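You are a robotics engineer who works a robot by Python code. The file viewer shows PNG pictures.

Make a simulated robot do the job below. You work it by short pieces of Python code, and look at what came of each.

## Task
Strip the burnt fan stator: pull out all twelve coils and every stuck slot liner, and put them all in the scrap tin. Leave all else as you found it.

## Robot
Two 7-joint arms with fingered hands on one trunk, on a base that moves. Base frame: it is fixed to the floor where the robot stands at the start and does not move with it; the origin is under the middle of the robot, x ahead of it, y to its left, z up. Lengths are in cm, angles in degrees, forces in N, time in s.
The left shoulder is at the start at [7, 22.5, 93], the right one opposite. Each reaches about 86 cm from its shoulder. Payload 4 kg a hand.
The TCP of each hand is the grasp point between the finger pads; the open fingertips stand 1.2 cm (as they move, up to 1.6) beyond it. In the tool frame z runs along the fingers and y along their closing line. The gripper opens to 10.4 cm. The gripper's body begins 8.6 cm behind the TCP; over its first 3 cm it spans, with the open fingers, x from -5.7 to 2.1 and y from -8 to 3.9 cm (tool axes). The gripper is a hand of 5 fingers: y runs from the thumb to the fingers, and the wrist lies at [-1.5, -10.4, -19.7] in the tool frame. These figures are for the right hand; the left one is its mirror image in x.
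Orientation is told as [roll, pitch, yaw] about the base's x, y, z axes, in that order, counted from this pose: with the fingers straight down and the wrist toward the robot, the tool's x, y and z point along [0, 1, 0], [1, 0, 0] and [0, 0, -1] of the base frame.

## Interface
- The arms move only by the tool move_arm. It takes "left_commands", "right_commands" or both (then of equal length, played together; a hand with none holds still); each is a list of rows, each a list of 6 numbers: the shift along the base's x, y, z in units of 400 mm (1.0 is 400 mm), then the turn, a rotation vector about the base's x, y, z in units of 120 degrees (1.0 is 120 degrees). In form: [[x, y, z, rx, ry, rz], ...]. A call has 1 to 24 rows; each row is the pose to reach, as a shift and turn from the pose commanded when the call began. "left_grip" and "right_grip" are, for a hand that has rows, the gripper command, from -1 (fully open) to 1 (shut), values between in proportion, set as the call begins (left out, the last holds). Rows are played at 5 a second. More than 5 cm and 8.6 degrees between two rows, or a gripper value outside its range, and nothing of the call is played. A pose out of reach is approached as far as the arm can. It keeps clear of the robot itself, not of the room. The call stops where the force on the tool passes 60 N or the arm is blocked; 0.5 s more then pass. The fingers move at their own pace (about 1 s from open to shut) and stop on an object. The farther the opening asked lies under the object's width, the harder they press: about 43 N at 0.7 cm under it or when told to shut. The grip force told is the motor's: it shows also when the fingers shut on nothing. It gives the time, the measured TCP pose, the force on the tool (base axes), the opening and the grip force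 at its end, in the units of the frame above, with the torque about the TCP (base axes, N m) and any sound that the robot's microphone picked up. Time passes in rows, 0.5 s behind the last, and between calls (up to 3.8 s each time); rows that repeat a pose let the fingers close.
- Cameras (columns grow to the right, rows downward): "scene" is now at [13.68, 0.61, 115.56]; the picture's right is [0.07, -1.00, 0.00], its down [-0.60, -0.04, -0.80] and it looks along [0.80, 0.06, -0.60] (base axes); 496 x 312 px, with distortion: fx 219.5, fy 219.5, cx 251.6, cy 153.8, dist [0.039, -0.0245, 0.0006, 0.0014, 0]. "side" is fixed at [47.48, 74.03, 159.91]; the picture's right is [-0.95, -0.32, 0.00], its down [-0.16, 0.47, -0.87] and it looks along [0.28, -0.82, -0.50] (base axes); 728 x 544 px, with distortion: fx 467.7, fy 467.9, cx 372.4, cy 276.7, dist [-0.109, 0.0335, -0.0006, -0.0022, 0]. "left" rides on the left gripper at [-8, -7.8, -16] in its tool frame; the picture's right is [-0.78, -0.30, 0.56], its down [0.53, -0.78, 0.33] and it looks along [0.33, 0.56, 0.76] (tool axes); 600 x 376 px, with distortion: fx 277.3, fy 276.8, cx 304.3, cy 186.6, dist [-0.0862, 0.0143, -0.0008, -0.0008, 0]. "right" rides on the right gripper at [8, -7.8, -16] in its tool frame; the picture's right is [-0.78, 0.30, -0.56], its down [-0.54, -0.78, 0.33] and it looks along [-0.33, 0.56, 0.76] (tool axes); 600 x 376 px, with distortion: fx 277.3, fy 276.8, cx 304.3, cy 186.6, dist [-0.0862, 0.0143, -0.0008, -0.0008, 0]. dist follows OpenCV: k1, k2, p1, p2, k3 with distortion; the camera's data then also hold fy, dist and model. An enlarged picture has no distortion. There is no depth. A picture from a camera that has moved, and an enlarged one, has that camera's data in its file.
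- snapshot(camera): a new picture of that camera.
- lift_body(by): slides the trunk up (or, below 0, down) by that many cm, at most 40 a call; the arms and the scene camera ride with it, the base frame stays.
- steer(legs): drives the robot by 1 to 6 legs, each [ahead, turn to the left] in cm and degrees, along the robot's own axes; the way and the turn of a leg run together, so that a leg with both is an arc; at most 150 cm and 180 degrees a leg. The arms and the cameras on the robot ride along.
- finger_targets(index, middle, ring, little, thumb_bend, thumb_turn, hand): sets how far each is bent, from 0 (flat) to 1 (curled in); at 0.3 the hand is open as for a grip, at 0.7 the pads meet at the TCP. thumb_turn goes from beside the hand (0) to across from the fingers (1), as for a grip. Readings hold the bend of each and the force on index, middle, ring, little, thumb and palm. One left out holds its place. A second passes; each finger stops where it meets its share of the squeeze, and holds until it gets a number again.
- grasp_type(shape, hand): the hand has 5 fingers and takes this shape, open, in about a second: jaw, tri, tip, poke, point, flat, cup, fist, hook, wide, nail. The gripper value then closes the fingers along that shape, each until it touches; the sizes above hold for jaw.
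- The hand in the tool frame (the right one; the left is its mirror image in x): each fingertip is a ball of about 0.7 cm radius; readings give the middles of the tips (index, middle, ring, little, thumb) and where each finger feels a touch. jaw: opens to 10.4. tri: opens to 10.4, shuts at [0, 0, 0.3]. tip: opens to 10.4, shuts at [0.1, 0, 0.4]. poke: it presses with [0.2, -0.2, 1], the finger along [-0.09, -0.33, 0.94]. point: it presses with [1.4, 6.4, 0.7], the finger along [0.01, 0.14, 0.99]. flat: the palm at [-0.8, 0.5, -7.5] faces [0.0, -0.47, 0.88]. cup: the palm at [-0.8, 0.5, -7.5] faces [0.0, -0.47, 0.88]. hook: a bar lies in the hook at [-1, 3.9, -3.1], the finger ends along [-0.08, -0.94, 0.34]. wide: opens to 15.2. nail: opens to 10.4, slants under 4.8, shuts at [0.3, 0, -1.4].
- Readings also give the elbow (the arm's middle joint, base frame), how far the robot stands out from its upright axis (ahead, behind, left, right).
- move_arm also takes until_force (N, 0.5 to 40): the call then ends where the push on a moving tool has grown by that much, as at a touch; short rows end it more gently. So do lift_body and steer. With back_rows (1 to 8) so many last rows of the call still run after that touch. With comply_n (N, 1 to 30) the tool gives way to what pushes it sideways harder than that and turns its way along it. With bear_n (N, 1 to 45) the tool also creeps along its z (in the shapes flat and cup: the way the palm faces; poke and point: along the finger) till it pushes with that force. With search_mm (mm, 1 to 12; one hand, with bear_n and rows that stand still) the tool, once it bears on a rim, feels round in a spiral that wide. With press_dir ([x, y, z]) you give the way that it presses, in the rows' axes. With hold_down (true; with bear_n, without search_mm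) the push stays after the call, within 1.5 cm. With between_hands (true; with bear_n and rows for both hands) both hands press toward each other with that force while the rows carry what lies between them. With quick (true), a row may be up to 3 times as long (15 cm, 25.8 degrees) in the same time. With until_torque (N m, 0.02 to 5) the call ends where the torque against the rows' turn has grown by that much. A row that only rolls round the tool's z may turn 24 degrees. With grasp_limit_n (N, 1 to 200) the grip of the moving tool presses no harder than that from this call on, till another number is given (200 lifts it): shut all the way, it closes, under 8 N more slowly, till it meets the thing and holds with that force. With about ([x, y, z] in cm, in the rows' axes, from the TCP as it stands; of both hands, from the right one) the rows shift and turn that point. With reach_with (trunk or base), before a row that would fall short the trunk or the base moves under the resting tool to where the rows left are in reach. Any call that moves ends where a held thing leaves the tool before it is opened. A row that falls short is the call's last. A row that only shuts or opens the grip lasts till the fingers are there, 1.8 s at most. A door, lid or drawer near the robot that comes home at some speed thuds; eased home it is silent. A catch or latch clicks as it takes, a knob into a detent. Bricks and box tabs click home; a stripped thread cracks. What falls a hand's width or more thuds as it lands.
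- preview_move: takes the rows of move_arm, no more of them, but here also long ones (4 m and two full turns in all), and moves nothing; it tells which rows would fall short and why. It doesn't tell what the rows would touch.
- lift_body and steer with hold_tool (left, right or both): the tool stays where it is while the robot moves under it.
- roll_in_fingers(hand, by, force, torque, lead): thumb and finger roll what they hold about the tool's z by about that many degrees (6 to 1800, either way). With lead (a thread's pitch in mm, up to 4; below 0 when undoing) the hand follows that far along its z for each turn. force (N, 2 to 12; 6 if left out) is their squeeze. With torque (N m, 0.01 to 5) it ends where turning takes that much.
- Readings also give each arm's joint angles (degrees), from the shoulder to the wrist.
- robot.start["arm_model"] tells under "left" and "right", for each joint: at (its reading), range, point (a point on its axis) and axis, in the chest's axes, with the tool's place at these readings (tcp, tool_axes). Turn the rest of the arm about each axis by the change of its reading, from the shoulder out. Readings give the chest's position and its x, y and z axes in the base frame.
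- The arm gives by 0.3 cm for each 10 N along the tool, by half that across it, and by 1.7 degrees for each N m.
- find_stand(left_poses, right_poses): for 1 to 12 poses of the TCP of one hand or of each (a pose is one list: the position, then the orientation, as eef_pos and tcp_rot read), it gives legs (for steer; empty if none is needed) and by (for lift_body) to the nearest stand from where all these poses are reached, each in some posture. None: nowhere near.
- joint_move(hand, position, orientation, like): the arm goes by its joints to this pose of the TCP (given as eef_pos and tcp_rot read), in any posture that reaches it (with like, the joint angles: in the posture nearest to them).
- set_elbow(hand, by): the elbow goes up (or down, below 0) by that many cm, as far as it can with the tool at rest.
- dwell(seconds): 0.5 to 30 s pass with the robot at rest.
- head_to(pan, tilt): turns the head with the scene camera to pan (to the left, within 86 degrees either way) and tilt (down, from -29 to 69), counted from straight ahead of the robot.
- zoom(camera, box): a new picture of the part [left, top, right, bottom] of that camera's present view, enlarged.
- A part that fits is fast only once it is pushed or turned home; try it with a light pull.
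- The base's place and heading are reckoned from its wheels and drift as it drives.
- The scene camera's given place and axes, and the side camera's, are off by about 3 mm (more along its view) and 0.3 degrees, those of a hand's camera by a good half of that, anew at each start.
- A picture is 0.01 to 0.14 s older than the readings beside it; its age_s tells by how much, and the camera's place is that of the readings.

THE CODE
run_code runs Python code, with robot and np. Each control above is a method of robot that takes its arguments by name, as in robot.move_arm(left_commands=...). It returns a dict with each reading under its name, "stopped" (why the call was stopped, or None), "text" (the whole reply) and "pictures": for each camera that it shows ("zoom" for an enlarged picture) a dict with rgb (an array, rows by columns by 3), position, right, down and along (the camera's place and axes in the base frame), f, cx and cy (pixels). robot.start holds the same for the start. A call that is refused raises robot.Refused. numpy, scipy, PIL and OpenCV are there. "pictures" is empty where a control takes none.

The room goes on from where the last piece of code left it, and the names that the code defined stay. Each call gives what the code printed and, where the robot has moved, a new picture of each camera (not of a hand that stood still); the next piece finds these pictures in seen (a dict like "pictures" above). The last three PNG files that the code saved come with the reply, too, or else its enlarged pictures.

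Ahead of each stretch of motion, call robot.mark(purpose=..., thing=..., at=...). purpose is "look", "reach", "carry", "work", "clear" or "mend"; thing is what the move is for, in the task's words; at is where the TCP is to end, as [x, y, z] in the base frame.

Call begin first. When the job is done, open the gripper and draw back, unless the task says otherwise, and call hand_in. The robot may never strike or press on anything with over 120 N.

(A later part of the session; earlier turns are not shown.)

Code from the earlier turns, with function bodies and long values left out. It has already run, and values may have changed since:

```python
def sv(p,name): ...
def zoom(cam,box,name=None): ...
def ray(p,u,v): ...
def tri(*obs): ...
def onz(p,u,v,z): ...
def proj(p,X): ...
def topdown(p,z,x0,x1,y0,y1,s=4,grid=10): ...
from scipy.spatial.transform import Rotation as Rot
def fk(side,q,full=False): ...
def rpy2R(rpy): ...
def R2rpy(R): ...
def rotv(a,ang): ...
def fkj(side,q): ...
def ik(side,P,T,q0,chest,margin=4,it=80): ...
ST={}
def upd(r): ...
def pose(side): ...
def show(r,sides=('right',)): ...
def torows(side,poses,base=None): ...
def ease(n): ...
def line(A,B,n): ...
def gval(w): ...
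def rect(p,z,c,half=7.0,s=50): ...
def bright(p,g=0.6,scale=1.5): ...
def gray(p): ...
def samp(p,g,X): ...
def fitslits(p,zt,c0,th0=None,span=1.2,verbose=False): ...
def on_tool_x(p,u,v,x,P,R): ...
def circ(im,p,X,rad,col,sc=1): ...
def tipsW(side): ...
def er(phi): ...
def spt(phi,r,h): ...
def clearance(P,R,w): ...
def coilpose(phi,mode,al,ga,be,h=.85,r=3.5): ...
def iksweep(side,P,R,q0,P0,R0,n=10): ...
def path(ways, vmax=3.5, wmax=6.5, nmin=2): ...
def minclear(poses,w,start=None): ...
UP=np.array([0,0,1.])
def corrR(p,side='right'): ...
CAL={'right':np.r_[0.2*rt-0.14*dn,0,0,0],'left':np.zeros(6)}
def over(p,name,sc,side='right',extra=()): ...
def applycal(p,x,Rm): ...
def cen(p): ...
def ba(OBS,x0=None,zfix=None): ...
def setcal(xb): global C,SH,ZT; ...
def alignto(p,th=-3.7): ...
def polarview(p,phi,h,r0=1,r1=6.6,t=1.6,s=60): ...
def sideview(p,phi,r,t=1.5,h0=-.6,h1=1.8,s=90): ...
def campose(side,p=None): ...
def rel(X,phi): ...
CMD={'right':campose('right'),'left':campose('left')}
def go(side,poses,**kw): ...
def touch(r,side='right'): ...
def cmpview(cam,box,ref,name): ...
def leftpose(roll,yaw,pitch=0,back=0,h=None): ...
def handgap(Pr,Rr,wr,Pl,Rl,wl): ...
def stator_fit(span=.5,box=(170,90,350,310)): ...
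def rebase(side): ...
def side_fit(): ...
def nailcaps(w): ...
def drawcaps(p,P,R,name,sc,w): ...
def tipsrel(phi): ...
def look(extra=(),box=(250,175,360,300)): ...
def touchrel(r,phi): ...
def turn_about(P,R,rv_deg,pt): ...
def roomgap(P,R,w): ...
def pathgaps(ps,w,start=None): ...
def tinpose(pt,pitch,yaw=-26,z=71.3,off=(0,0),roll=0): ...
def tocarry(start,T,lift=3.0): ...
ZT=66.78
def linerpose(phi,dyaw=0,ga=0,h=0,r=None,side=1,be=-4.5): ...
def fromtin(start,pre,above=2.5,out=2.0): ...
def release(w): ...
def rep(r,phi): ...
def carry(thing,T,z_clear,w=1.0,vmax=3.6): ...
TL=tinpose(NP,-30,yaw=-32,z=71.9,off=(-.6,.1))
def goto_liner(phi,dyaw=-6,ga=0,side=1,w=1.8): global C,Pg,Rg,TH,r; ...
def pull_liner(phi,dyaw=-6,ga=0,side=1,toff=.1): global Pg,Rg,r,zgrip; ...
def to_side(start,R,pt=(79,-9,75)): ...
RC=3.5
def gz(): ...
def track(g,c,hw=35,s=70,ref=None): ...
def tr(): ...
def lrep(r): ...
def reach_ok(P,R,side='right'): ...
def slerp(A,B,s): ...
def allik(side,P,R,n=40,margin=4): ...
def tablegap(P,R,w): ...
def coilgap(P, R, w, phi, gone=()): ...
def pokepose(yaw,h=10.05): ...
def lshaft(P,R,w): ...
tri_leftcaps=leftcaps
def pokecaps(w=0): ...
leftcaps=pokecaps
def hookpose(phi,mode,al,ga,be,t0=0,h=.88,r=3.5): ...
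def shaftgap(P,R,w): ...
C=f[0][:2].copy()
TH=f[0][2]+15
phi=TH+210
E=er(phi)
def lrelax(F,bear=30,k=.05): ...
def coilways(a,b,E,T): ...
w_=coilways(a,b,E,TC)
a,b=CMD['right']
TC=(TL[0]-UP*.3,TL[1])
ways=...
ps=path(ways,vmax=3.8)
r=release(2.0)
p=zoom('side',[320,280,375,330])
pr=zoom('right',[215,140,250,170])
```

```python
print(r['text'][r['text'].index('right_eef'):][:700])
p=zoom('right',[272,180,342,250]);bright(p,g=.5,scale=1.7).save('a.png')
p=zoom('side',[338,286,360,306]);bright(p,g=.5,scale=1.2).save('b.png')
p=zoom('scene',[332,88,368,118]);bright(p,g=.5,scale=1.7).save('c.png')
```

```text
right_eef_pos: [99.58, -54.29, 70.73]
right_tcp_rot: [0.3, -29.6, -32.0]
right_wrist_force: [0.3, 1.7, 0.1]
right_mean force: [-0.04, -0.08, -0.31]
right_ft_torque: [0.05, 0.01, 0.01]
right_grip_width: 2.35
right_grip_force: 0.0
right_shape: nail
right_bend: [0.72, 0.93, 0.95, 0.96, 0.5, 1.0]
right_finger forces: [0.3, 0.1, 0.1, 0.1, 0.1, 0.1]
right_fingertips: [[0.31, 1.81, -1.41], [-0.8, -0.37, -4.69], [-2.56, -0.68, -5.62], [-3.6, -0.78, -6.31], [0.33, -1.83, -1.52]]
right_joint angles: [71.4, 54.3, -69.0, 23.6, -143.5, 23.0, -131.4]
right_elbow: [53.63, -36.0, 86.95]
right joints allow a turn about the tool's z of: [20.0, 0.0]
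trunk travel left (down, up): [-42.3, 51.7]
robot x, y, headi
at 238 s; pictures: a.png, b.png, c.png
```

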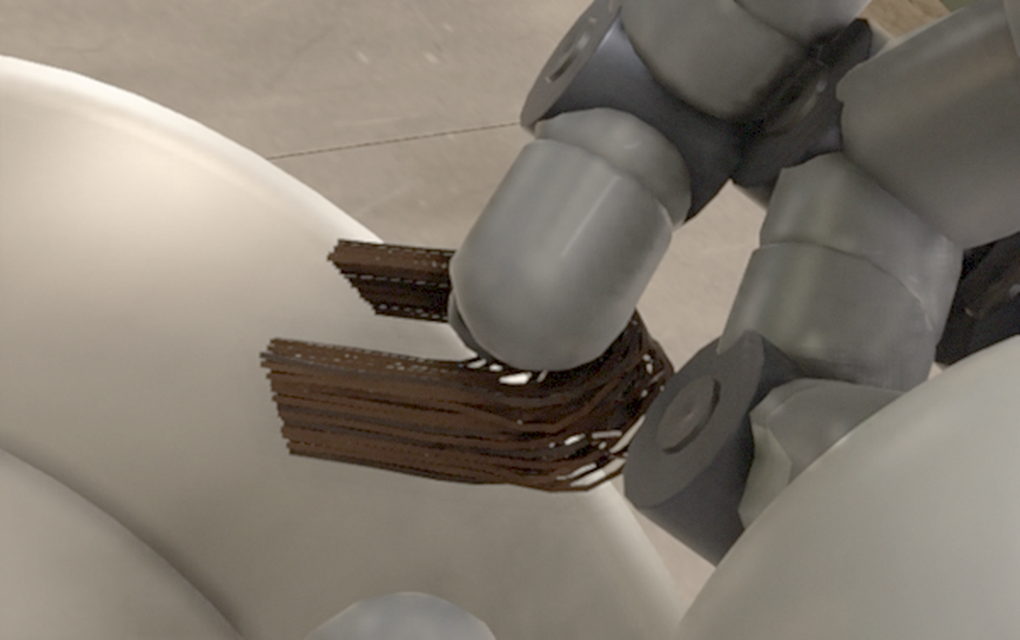

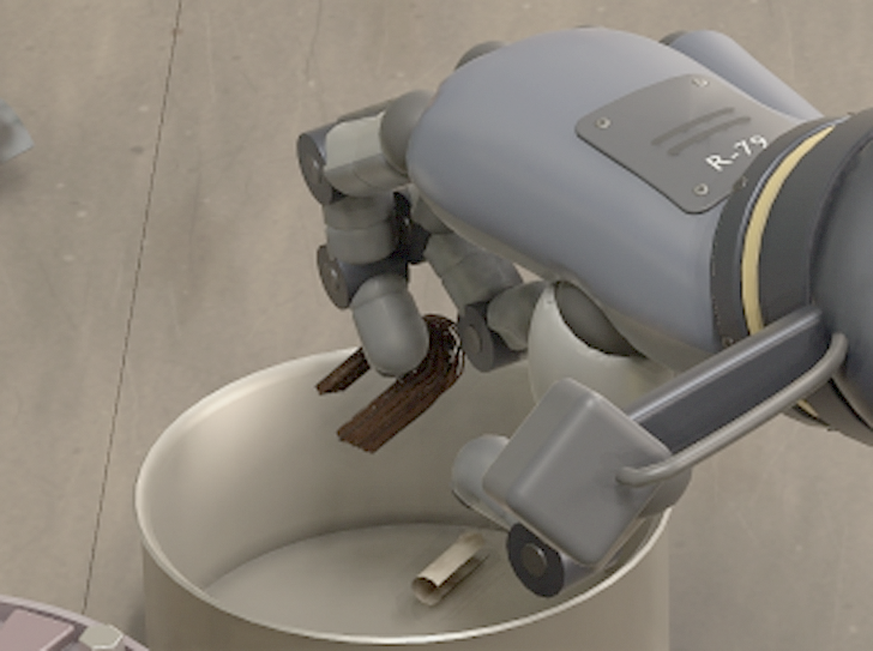

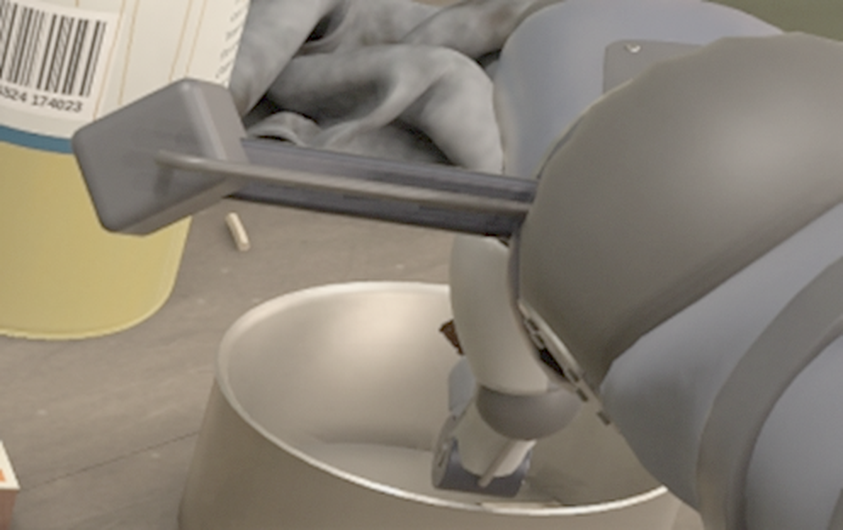

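```python
a,b=campose('right')
pr=applycal(zoom('right',[272,180,342,250]),CAL['right'],b);psd=zoom('side',[338,286,360,306])
def T2(ur,us): 
    return tri([(pr,ur[0]/1.7,ur[1]/1.7),(psd,us[0]/1.2,us[1]/1.2)])
try:
    for n,ur,us in (('tipball',(548,280),(395,345)),('dipdisc',(558,55),(333,275)),('near top end',(270,340),(339,435)),('near low end',(290,453),(372,450)),('far top end',(338,241),(317,387)),('arch',(660,400),(458,350))):
        X=T2(ur,us);X=X[0] if isinstance(X,tuple) else X;print(n,np.round(X,2),(b.T@(X-a)).round(2))
except Exception as e: print(e)
```

```text
not enough values to unpack (expected 3, got 2)
at 238 s; pictures: 973_zoom.png, 974_zoom.png
```

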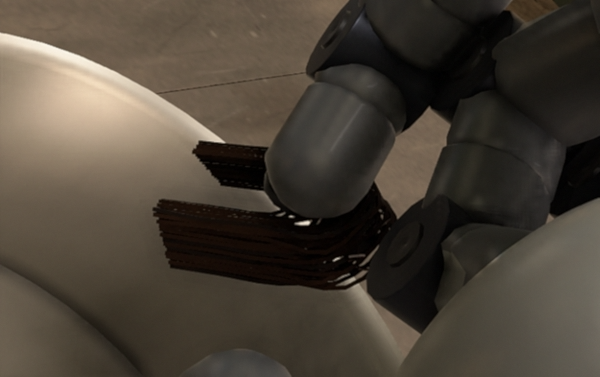

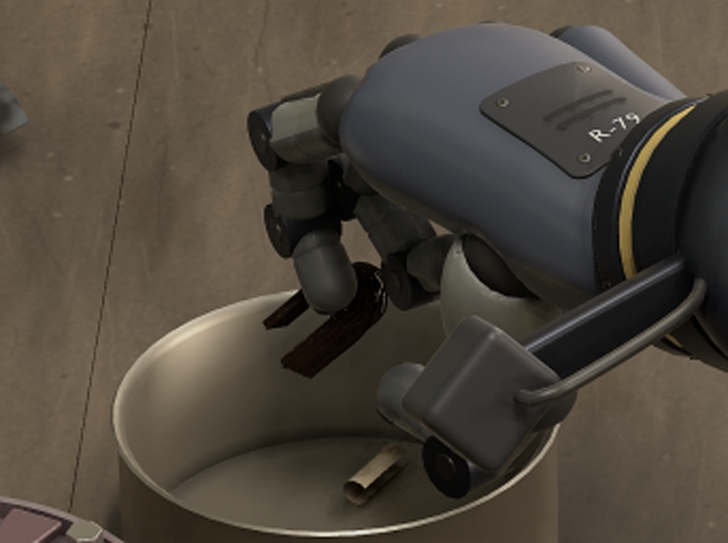

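```python
def T2(ur,us): return tri((pr,ur[0]/1.7,ur[1]/1.7),(psd,us[0]/1.2,us[1]/1.2))
for n,ur,us in (('tipball',(548,280),(395,345)),('dipdisc',(558,55),(333,275)),('near top end',(270,340),(339,435)),('near low end',(290,453),(372,450)),('far top end',(338,241),(317,387)),('arch',(660,400),(458,350))):
    X,e=T2(ur,us);print(n,X,e,(b.T@(X-a)).round(2))
```

```text
tipball [100.03 -53.44  73.17] [0.2, 0.2] [ 0.86  1.02 -2.22]
dipdisc [101.7  -54.12  73.98] [0.07, 0.07] [ 1.17  2.96 -2.05]
near top end [101.56 -53.74  70.54] [0.19, 0.19] [1.41 0.99 0.78]
near low end [101.22 -54.61  69.64] [0.13, 0.13] [0.48 0.69 1.65]
far top end [102.26 -54.41  71.12] [0.17, 0.17] [1.21 2.1  0.75]
arch [ 98.13 -52.25  74.12] [0.21, 0.21] [ 0.87 -0.47 -4.16]
at 238 s; pictures: none, as the robot has not moved
```

```python
robot.mark(purpose='mend',thing='coil',at=list(CMD['right'][0]))
r=go('right',[CMD['right']],grip=gval(0.0),grasp_limit_n=16);show(r);print(touch(r),r['right_fingertips'][::4])
p=zoom('right',[255,180,355,290]);bright(p,g=.5,scale=1.5).save('a.png')
```

```text
t 239.6 stopped None
  right [99.58, -54.28, 70.75] [0.3, -29.6, -32.0] F [0.1, 0.6, -0.9] w 0.0 gf 15.9 ff [7.1, 0.1, 0.0, 0.0, 4.9, 0.0]
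['left_mean force: [5.51, -2.35, 29.12]', 'right_mean force: [-0.17, 0.11, -0.21]', 'right_touch: [[0.07, 0.05, -0.78], -, -, -, [-0.17, -0.33, -0.71]]'] [[0.38, 0.37, -1.32], [0.15, -1.01, -1.56]]
at 240 s; pictures: scene, right, side, a.png
```

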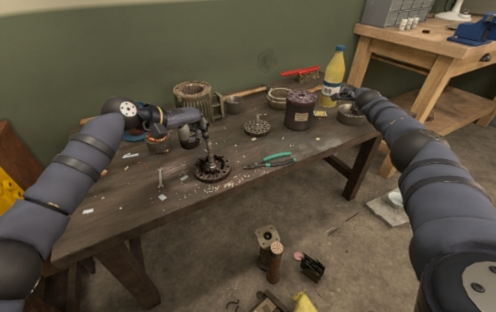

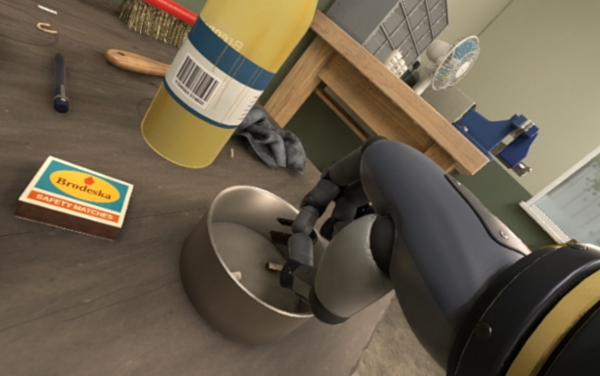

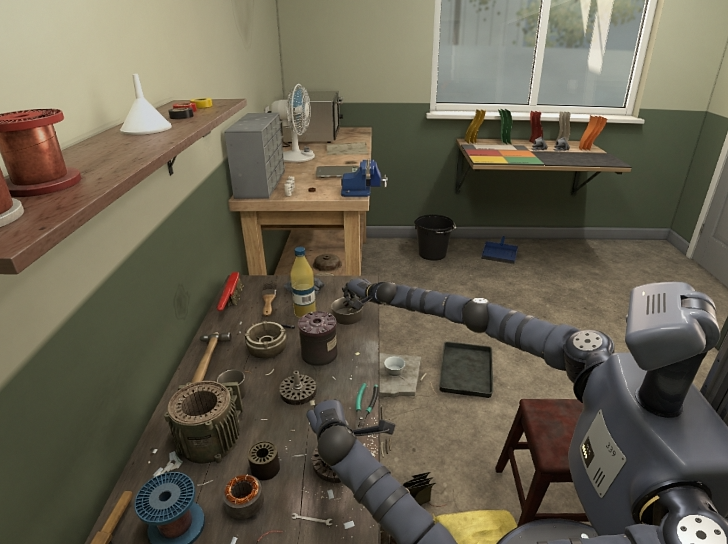

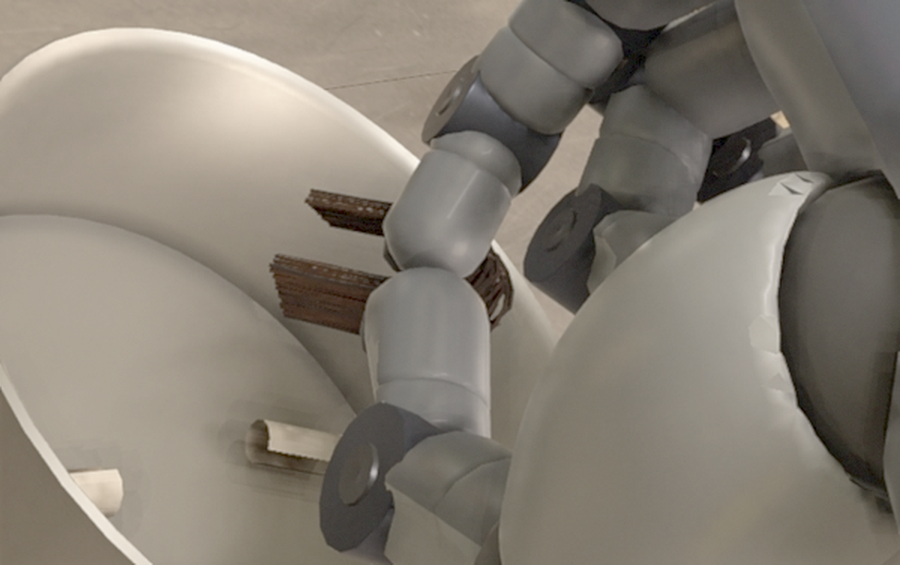

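```python
r=release(2.0)
p=zoom('right',[235,180,355,310]);bright(p,g=.5,scale=1.5).save('a.png')
```

```text
t 240.8 stopped None
  right [99.58, -54.28, 70.75] [0.3, -29.6, -32.0] F [0.2, 0.7, -0.6] w 2.13 gf 0.1 ff [0.0, 0.0, 0.1, 0.0, 0.1, 0.0]
['left_mean force: [5.4, -2.32, 29.23]', 'right_mean force: [-0.17, -0.19, -0.17]']
at 241 s; pictures: scene, right, side, a.png
```

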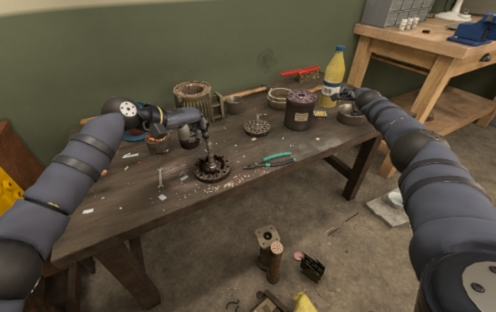

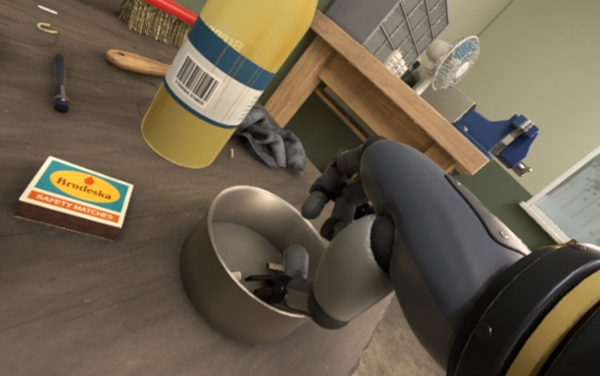

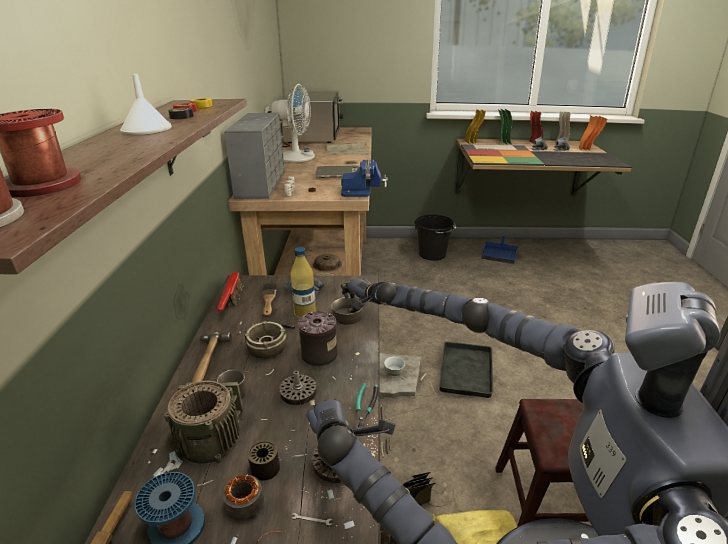

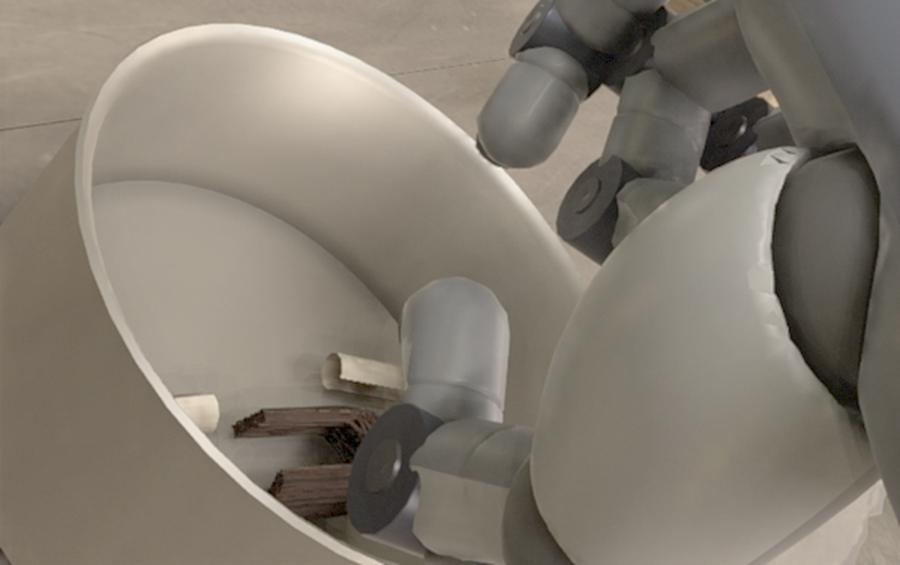

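```python
al,bl=campose('left');ql=np.array(ST['left_joint angles']);print(ql)
def turnpose(c,yaw,roll,pitch=0,h=8.7):
    R=rpy2R([roll,pitch,yaw]);return np.r_[c,ZT+h]-R@np.array([0,.1,.3]),R
for roll,pitch in ((-25,0),(-35,0),(-45,0),(-35,-10)):
    q=ql.copy();cur=(al,bl);out=[]
    for yaw in (-30,0,20,35,50,60,50,20,-10,-30,-45,-55,-65):
        P,R=turnpose([79.4,5.0],yaw,roll,pitch)
        q,e,pts=iksweep('left',P,R,q,*cur,6);cur=(P,R);out.append((yaw,round(e,1)))
        if yaw in (50,-45): print('   ',yaw,q.round())
    print(roll,pitch,out)
```

```text
[ 72.6  -0.4 -54.1  54.1  86.5 -57.  -32.2]
    50 [ 80. -10. -75.  66.  31. -89. 111.]
    50 [ 80. -11. -75.  66.  31. -89. 111.]
    -45 [ 90. -21. -54.   4.  95. -74. -36.]
-25 0 [(-30, np.float64(0.0)), (0, np.float64(0.0)), (20, np.float64(0.0)), (35, np.float64(0.0)), (50, np.float64(0.0)), (60, np.float64(0.0)), (50, np.float64(0.0)), (20, np.float64(0.0)), (-10, np.float64(0.0)), (-30, np.float64(0.0)), (-45, np.float64(0.9)), (-55, np.float64(3.3)), (-65, np.float64(8.8))]
    50 [ 74.  -6. -72.  75.  23. -85. 117.]
    50 [ 74.  -6. -72.  75.  23. -85. 117.]
    -45 [ 93. -21. -57.   4. 109. -81. -45.]
-35 0 [(-30, np.float64(0.0)), (0, np.float64(0.0)), (20, np.float64(0.0)), (35, np.float64(0.0)), (50, np.float64(0.0)), (60, np.float64(0.0)), (50, np.float64(0.0)), (20, np.float64(0.0)), (-10, np.float64(0.0)), (-30, np.float64(0.0)), (-45, np.float64(2.7)), (-55, np.float64(8.9)), (-65, np.float64(11.1))]
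    50 [ 90. -21. -90.   4. 104. -57.  56.]
    50 [ 90. -21. -90.   4. 104. -57.  56.]
    -45 [ 86. -19.  -3.   4.  57. -78. -32.]
-45 0 [(-30, np.float64(0.1)), (0, np.float64(6.1)), (20, np.float64(9.7)), (35, np.float64(12.3)), (50, np.float64(14.7)), (60, np.float64(16.3)), (50, np.float64(14.7)), (20, np.float64(9.7)), (-10, np.float64(4.1)), (-30, np.float64(0.1)), (-45, np.float64(3.3)), (-55, np.float64(20.2)), (-65, np.float64(14.3))]
    50 [ 66.  -9. -67.  77.   4. -88. 109.]
    50 [ 66.  -9. -67.  77.   4. -88. 109.]
    -45 [ 86. -19. -49.   4. 104. -75. -43.]
-35 -10 [(-30, np.float64(0.0)), (0, np.float64(0.0)), (20, np.float64(0.0)), (35, np.float64(0.0)), (50, np.float64(0.0)), (60, np.float64(0.0)), (50, np.float64(0.0)), (20, np.float64(0.0)), (-10, np.float64(0.0)), (-30, np.float64(0.0)), (-45, np.float64(1.0)), (-55, np.float64(6.6)), (-65, np.float64(10.2))]
at 241 s; pictures: none, as the robot has not moved
```

```python
def left_to_turn(y0=68,roll=-30):
    global leftcaps
    al,bl=rebase('left');P0,R0=turnpose(C,y0,roll)
    off=UP*1.1   # the pressed arm's aim lies below the measured pose
    ways=[(al,bl),(al+UP*1.6+off,slerp(bl,R0,.06)),(P0+UP*4.2+off,slerp(bl,R0,.6)),(P0+UP*3.4+off,R0)]
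    ps=path(ways,vmax=2.5,wmax=7.5)
    pv=robot.preview_move(left_commands=torows('left',ps,CMD['left']))['text'];print(len(ps),pv[:150])
    if not pv.startswith('every'): return None
    robot.mark(purpose='reach',thing='stator',at=list(P0))
    r=go('left',ps);lrep(r)
    r=upd(robot.grasp_type(shape='tri',hand='left'));leftcaps=tri_leftcaps
    return r
r=left_to_turn()
al,bl=campose('left');print(al,R2rpy(bl))
def left_fit(box=None,span=.6):
    al,bl=campose('left');p0=robot.snapshot(camera='left')['pictures']['left'];u=proj(p0,spt(0,0,0))[0]
    bx=[int(max(0,u[0]-80)),int(max(0,u[1]-80)),int(min(600,u[0]+80)),int(min(376,u[1]+80))]
    q=applycal(zoom('left',bx),CAL['left'],bl);return fitslits(q,ZT,C,TH-15,span),q
fl,q=left_fit();print(fl)
```

```text
20 every row is in reach
left fingertips at the last pose, as now bent (base frame): [[80.1, 5.9, 77.8], [76.6, 6.7, 81.6], [74.8, 7.1, 81.5], [73.5, 7.4
245.2 [79.6, 5.63, 77.88] [79.43  5.69 77.7 ] [0.2, -0.2, 0.1] [0.1, 0.0, 0.1, 0.0, 0.0, 0.1] 0.0 [[-0.23, -0.21, 0.2], [0.92, -0.46, -4.66], [-0.62, -0.29, -4.07]]
[79.42935089  5.70935855 77.70962682] [-30.06709875   1.66987418  66.9751964 ]
(array([7.9836e+01, 5.0610e+00, 3.2000e-02]), 9, 0.002)
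at 246 s; pictures: scene, left, side, 990_zoom.png
```

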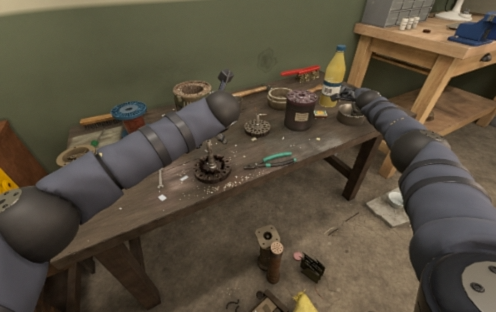

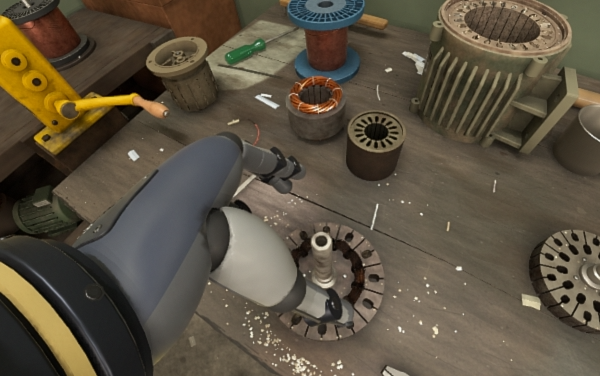

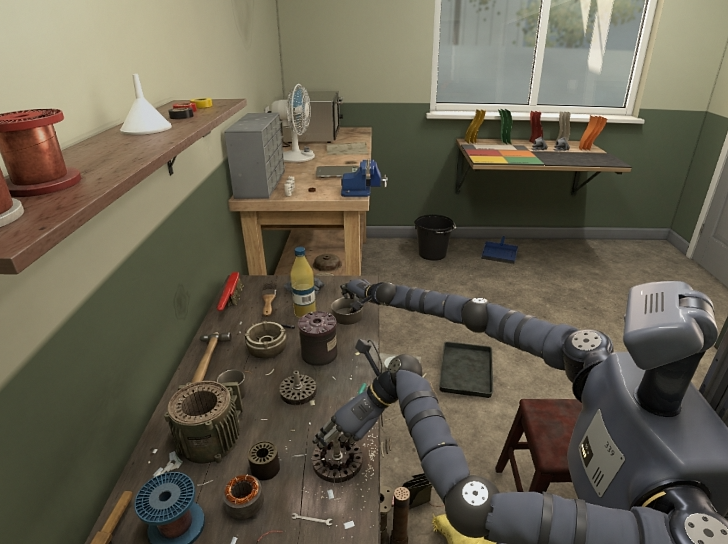

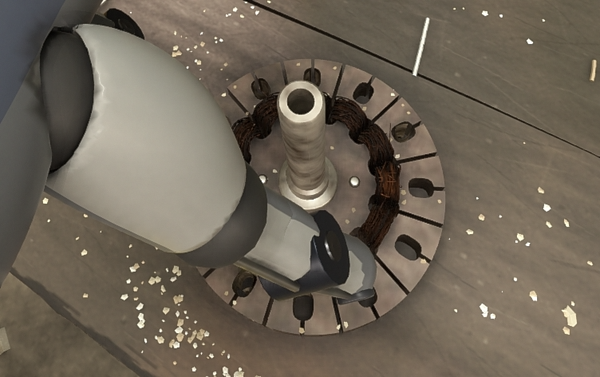

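```python
C=fl[0][:2].copy();TH=fl[0][2]+15
def left_grip_shaft(y0=68,roll=-30):
    al,bl=rebase('left');P0,R0=turnpose(C,y0,roll)
    robot.mark(purpose='reach',thing='stator',at=list(P0))
    r=go('left',line((al,bl),(P0,R0),3)+[(P0,R0)]*3,grip=1,grasp_limit_n=200);lrep(r);print(touch(r,'left')[:2],r['left_wrist_force'])
    return r
r=left_grip_shaft()
al,bl=CMD['left']
robot.mark(purpose='work',thing='stator',at=list(al+UP*.3))
r=go('left',[(al+UP*.35,bl),(al+UP*.7,bl),(al+UP*.7,bl)]);lrep(r)
fl,q=left_fit();print(fl)
```

```text
247.8 [79.89, 5.06, 75.9] [79.83  4.93 75.65] ['left_mean force: [0.15, 0.11, -0.02]'] [0.0, 0.0, 0.1, 0.1, 0.1, 0.0] 0.0 [[-0.78, 5.45, 0.45], [0.83, 3.45, 0.51], [0.0, -3.5, 0.34]]
['left_mean force: [0.15, 0.11, -0.02]', 'right_mean force: [-0.02, -0.02, 0.14]'] [0.1, 0.5, 0.3]
249.0 [79.73, 4.95, 76.64] [79.68  4.91 76.57] [0.0, -0.4, -0.4] [0.1, 0.5, 0.0, 0.0, 0.0, 0.0] 0.1 [[-0.78, 5.45, 0.45], [0.82, 1.55, 0.35], [-0.06, -2.62, 0.33]]
(array([7.9865e+01, 4.9850e+00, 7.0000e-03]), 9, 0.002)
at 249 s; pictures: scene, left, side, 999_zoom.png
```

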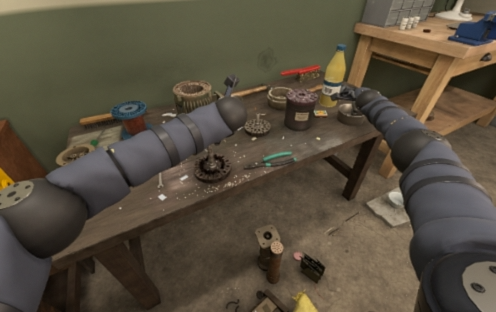

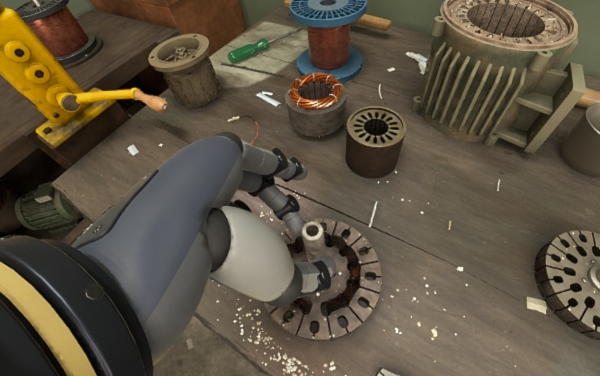

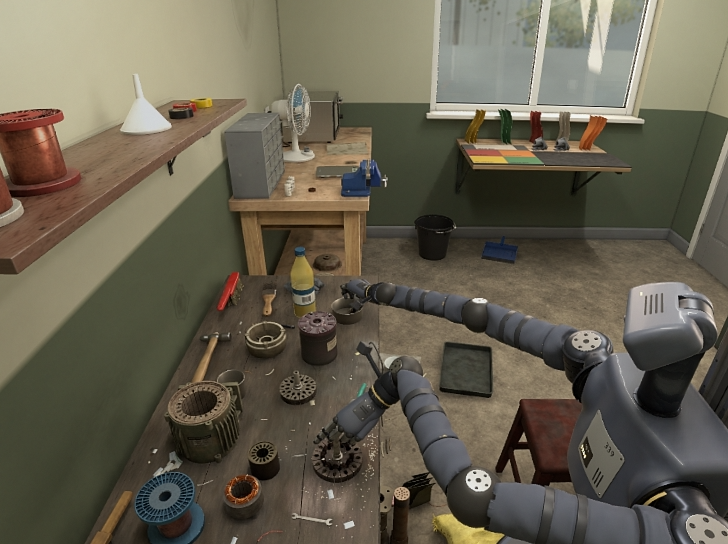

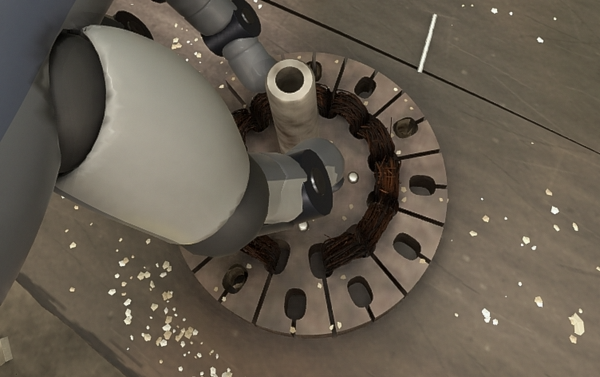

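```python
print(r['text'][:900])
al,bl=CMD['left']
robot.mark(purpose='mend',thing='stator',at=list(al-UP*.7))
r=go('left',[(al-UP*.35,bl),(al-UP*.7,bl),(al-UP*.7,bl)],grip=gval(3.5));lrep(r);print(r['left_grip_width'],r['left_bend'])
```

```text
t: 249.0
left_eef_pos: [79.73, 4.95, 76.64]
left_tcp_rot: [-30.2, 0.1, 68.3]
left_wrist_force: [0.0, -0.4, -0.4]
left_ft_torque: [0.01, 0.01, 0.0]
left_grip_width: 4.79
left_grip_force: 0.1
left_shape: tri
left_bend: [0.32, 0.64, 0.95, 0.96, 0.52, 1.0]
left_finger forces: [0.1, 0.5, 0.0, 0.0, 0.0, 0.0]
left_fingertips: [[-0.78, 5.45, 0.45], [0.82, 1.55, 0.35], [2.51, -0.65, -5.54], [3.7, -0.96, -6.08], [-0.06, -2.62, 0.33]]
left_touch: [-, [0.45, 0.95, 0.64], -, -, -]
left_joint angles: [88.6, -16.0, -87.8, 58.3, 41.1, -92.1, 134.2]
left_elbow: [46.98, 24.29, 92.16]
right_eef_pos: [99.74, -54.2, 70.44]
right_tcp_rot: [0.0, -29.4, -31.8]
right_wrist_force: [-0.6, -1.0, 0.9]
right_ft_torque: [0.02, 0.01, -0.02]
right_grip_width: 2.07
right_grip_force: 0.0
right_shape: nail
right_bend: [0.72, 0.93, 0.95, 0.96, 0.5, 1.0]
right_finger forces: [0.0, 0.0, 0.0, 0.1, 0.1, 0.1]
right_fingertips: [
250.5 [79.41, 4.93, 76.61] [79.45  4.93 76.41] [-7.7, 0.5, 10.2] [0.0, 20.8, 0.0, 0.0, 22.0, 0.0] 10.6 [[-0.74, 2.01, 0.19], [0.72, 1.28, 0.9], [0.0, -0.61, 0.16]]
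0.66 [0.62, 0.61, 1.0, 1.0, 0.7, 1.0]
at 250 s; pictures: scene, left, side
```

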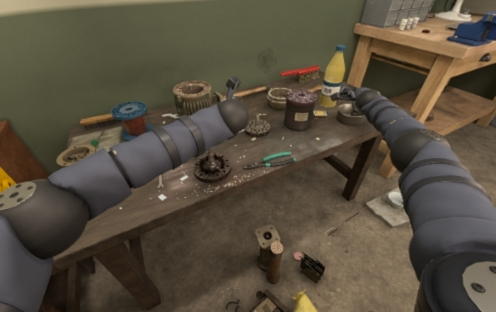

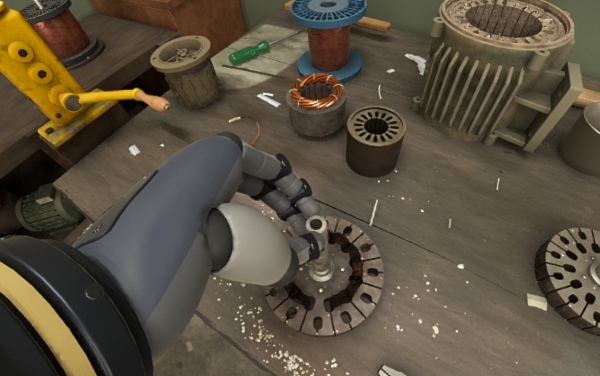

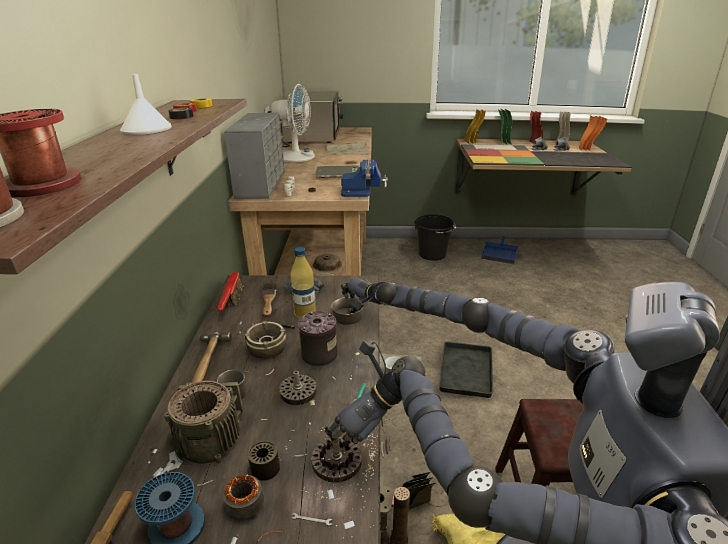

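```python
r=go('left',[CMD['left']],grip=gval(3.0));lrep(r);print(r['left_grip_width'],r['left_bend'])
fl,q=left_fit();print(fl)
al,bl=campose('left');print(bl.T@(np.r_[fl[0][:2],ZT+8.7]-al))
```

```text
252.1 [79.81, 4.83, 76.03] [79.77  4.9  75.71] ['left_mean force: [-1.93, 0.6, 1.89]'] [0.0, 0.0, 0.0, 0.1, 0.0, 0.1] 0.0 [[-0.79, 2.21, 0.39], [0.84, 2.21, 0.39], [-0.03, -2.33, 0.31]]
3.14 [0.59, 0.58, 0.95, 0.96, 0.58, 1.0]
(array([80.266,  4.791,  0.937]), 8, 0.002)
[-0.31417363  0.08638306  0.45428508]
at 252 s; pictures: scene, left, side, 1008_zoom.png
```

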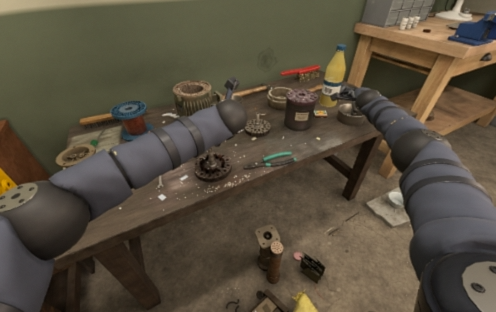

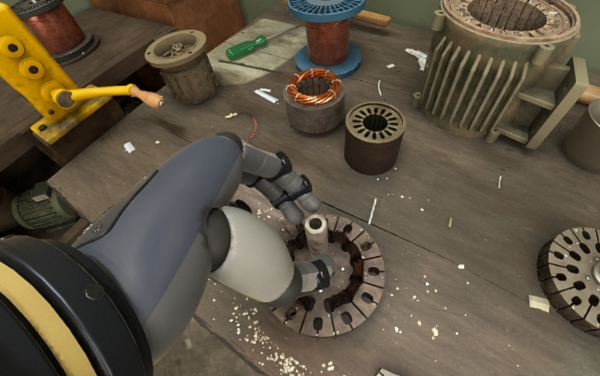

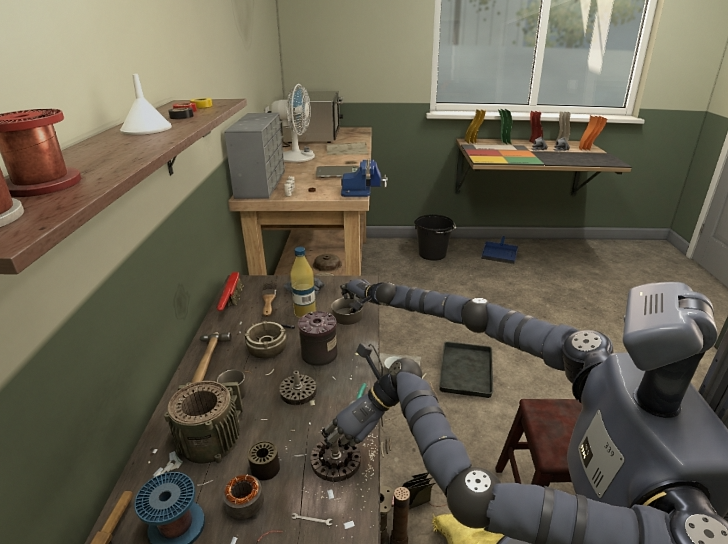

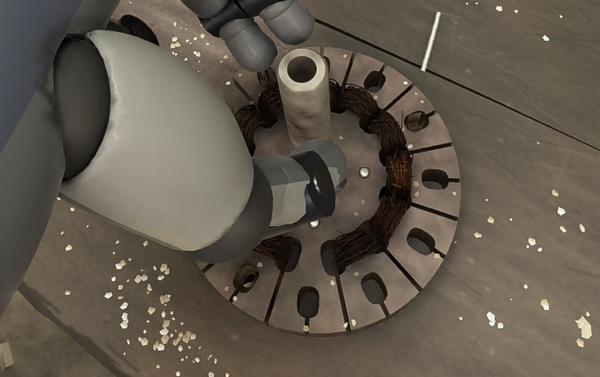

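```python
C=fl[0][:2].copy();TH=fl[0][2]+15
al,bl=rebase('left');P0,R0=turnpose(C,68,-30,h=8.4)
robot.mark(purpose='reach',thing='stator',at=list(P0))
r=go('left',line((al,bl),(P0,R0),2))
r=go('left',[CMD['left']],grip=1,grasp_limit_n=200);lrep(r);print(touch(r,'left')[:2],r['left_wrist_force'])
if min(r['left_finger forces'][i] for i in (0,1,4))>5:
    al,bl=CMD['left']
    robot.mark(purpose='work',thing='stator',at=list(al+UP*.3))
    r=go('left',[(al+UP*.35,bl),(al+UP*.7,bl),(al+UP*.7,bl)]);lrep(r)
fl,q=left_fit();print(fl)
```

```text
254.7 [80.22, 4.76, 75.65] [79.95  4.62 75.49] ['left_mean force: [-0.03, 0.79, 0.1]'] [15.7, 12.7, 0.0, 0.0, 26.3, 0.1] 30.3 [[-0.74, 1.42, 0.4], [1.34, 1.33, 0.33], [0.2, -0.81, 0.2]]
['left_mean force: [-0.03, 0.79, 0.1]', 'left_touch: [[-0.62, 1.08, 0.26], [1.0, 1.02, 1.2], -, -, [0.01, -0.32, 0.29]]'] [0.0, -0.3, 0.5]
255.6 [80.17, 4.73, 75.88] [80.2   4.79 75.6 ] [0.0, 0.8, -13.3] [24.1, 0.0, 0.0, 0.0, 45.1, 0.0] 43.2 [[-0.96, 1.49, 0.45], [0.99, 0.47, -0.02], [0.44, -0.11, -0.04]]
(array([80.843,  4.818, -2.085]), 8, 0.003)
at 256 s; pictures: scene, left, side, 1019_zoom.png
```

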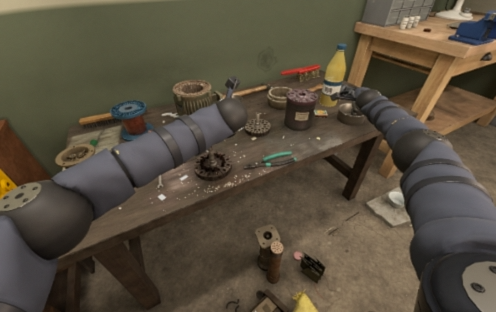

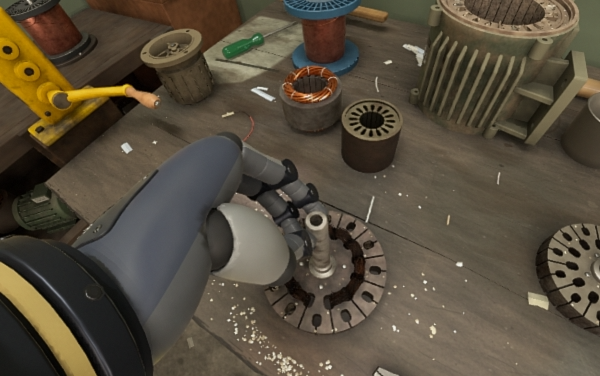

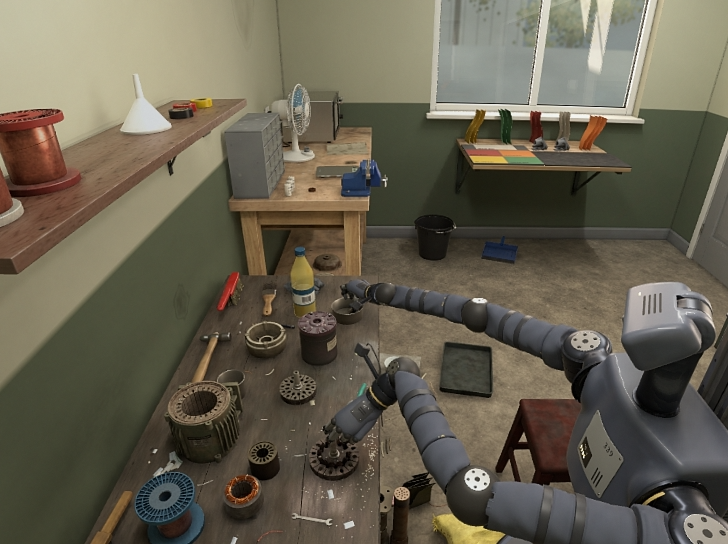

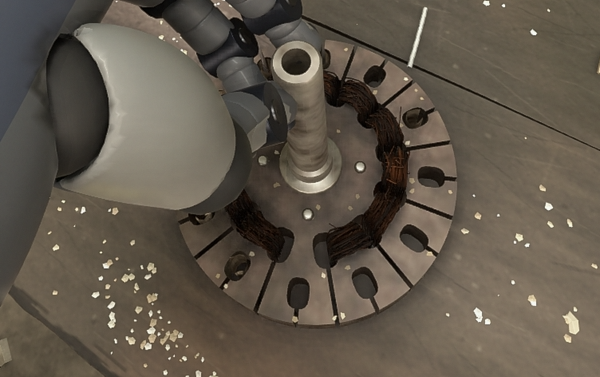

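```python
C=fl[0][:2].copy();TH=fl[0][2]+15
def left_turn(ang,Cn,n=15,**kw):
    global C,TH
    al,bl=CMD['left'];c0=np.r_[C,0];c1=np.r_[Cn,0];ps=[]
    for s in ease(n):
        Rz=Rot.from_euler('z',ang*s,degrees=True).as_matrix();ps.append((c0+(c1-c0)*s+Rz@(al-c0),Rz@bl))
    pv=robot.preview_move(left_commands=torows('left',ps,CMD['left']))['text']
    if not pv.startswith('every'): print(pv[:300]);return None
    robot.mark(purpose='work',thing='stator',at=list(ps[-1][0]))
    r=go('left',ps,**kw);lrep(r);print(r['stopped'],r['left_tcp_rot'],r['left_joint angles'])
    C=np.array(Cn,float);TH=TH+ang;return r
r=left_turn(-98,[79.0,4.8],16,grip=1,grasp_limit_n=34)
if r:
    p=zoom('scene',[180,125,255,195]);bright(p,scale=1.7).save('b.png')
    fl,q=left_fit(span=1.);print(fl);bright(q,scale=1.6).save('a.png')
```

```text
256.8 [80.27, 4.94, 76.96] [80.19  5.03 76.98] [-0.3, -0.4, -0.1] [0.0, 0.0, 0.0, 0.0, 0.1, 0.0] 4.8 [[-0.93, 1.05, 0.45], [0.97, -0.14, -0.04], [-0.24, 0.9, -0.24]]
stopped in row 4 (left hand): the held thing left the tool; the commanded pose is now the measured one [-30.3, -0.5, 59.3] [88.0, -11.6, -86.5, 63.6, 40.0, -87.0, 127.6]
(array([  79.774,    4.504, -106.184]), 5, 0.034)
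at 257 s; pictures: scene, left, side, b.png, a.png
```

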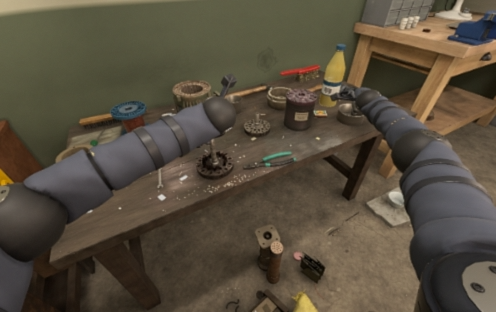

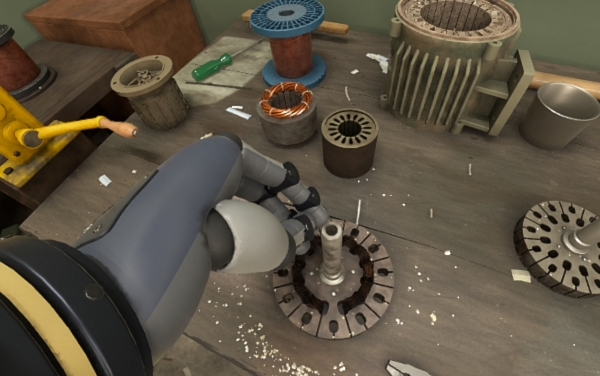

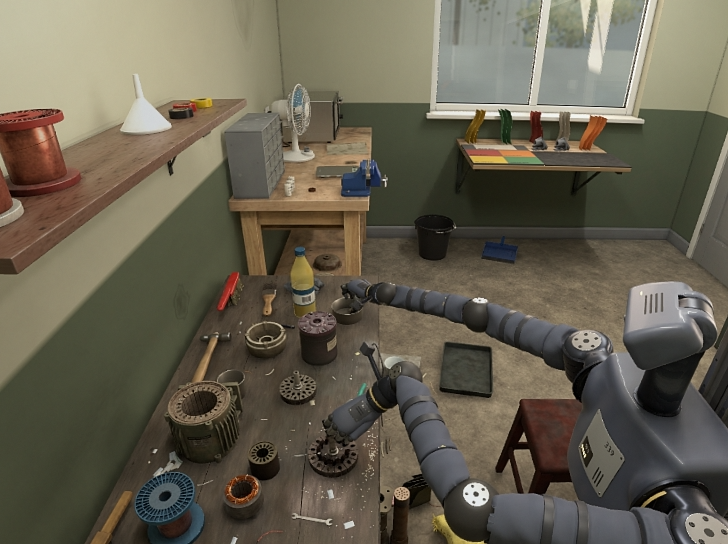

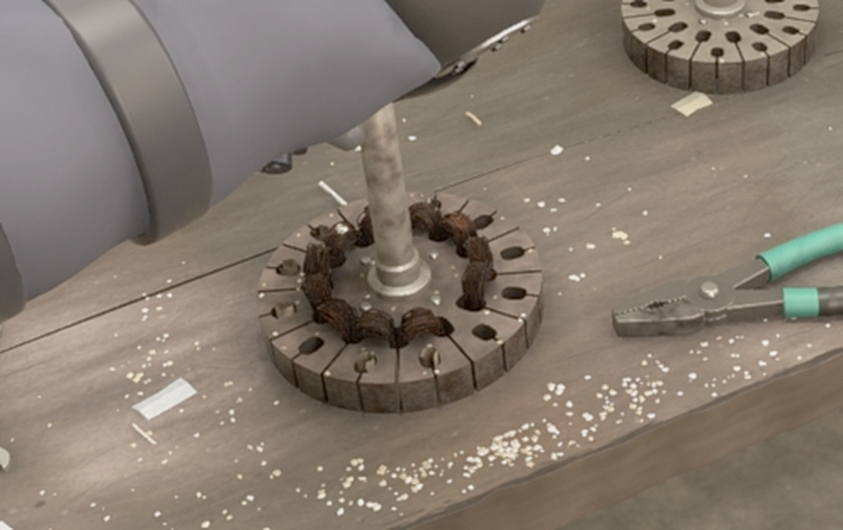

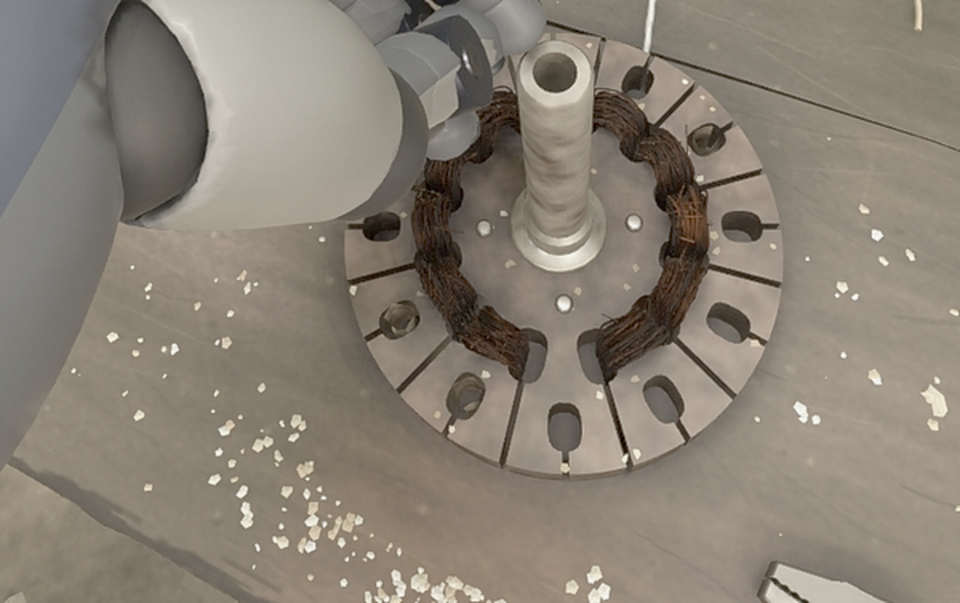

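```python
C=np.array([81.5,4.3]);TH=12.
fl,q=left_fit(span=.9);print(fl)
C=fl[0][:2].copy();TH=fl[0][2]+15
al,bl=rebase('left');ql=np.array(ST['left_joint angles'])
print(bl.T@(spt(0,0,10)-al))
P0,R0=leftpose(-75,82,back=-.2);print(P0)
ways=[(al,bl),(al+np.array([-1.2,.3,.3]),slerp(bl,R0,.2)),(P0-R0[:,2]*2.2,slerp(bl,R0,.95)),(P0,R0)]
ps=path(ways,vmax=1.5,wmax=7)
print([lshaft(p_,t_,3.5) for p_,t_ in ps])
print(robot.preview_move(left_commands=torows('left',ps,CMD['left']))['text'][:150])
q_=ql.copy();cur=(al,bl)
for yaw in (82,60,30,0,-16,-22):
    P,R=leftpose(-75,yaw,back=-.2);P=P+np.r_[(np.array([79,4.8])-C)*(82-yaw)/98,0];q_,e,pts=iksweep('left',P,R,q_,*cur,8);cur=(P,R);print(yaw,q_.round(),round(e,2))
```

```text
(array([81.394,  4.104, -4.501]), 11, 0.002)
[-1.19706978 -0.18572862  0.93283618]
[81.34617372  4.11072154 75.09294095]
[2.39, 2.82, 3.01, 3.0, 2.9, 2.81, 2.67, 2.53, 2.24, 1.52, 1.04]
every row is in reach
left fingertips at the last pose, as now bent (base frame): [[82.1, 5.3, 75.8], [80.9, 4.2, 74.0], [75.1, 4.5, 74.0], [74.2, 4.4
82 [ 63. -18. -83.  62. -18. -90. 170.] 0.01
60 [ 64.  -1. -84.  81. -13. -72. 165.] 0.02
30 [ 70.  13. -88.  83.  -4. -32. 160.] 0.0
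0 [ 80.  11. -99.  62.   4.  17. 159.] 0.0
-16 [  80.    1. -103.   36.    2.   49.  161.] 0.0
-22 [  78.  -12. -103.    7.    1.   69.  161.] 0.08
at 257 s; pictures: scene, side, 1032_zoom.png
```

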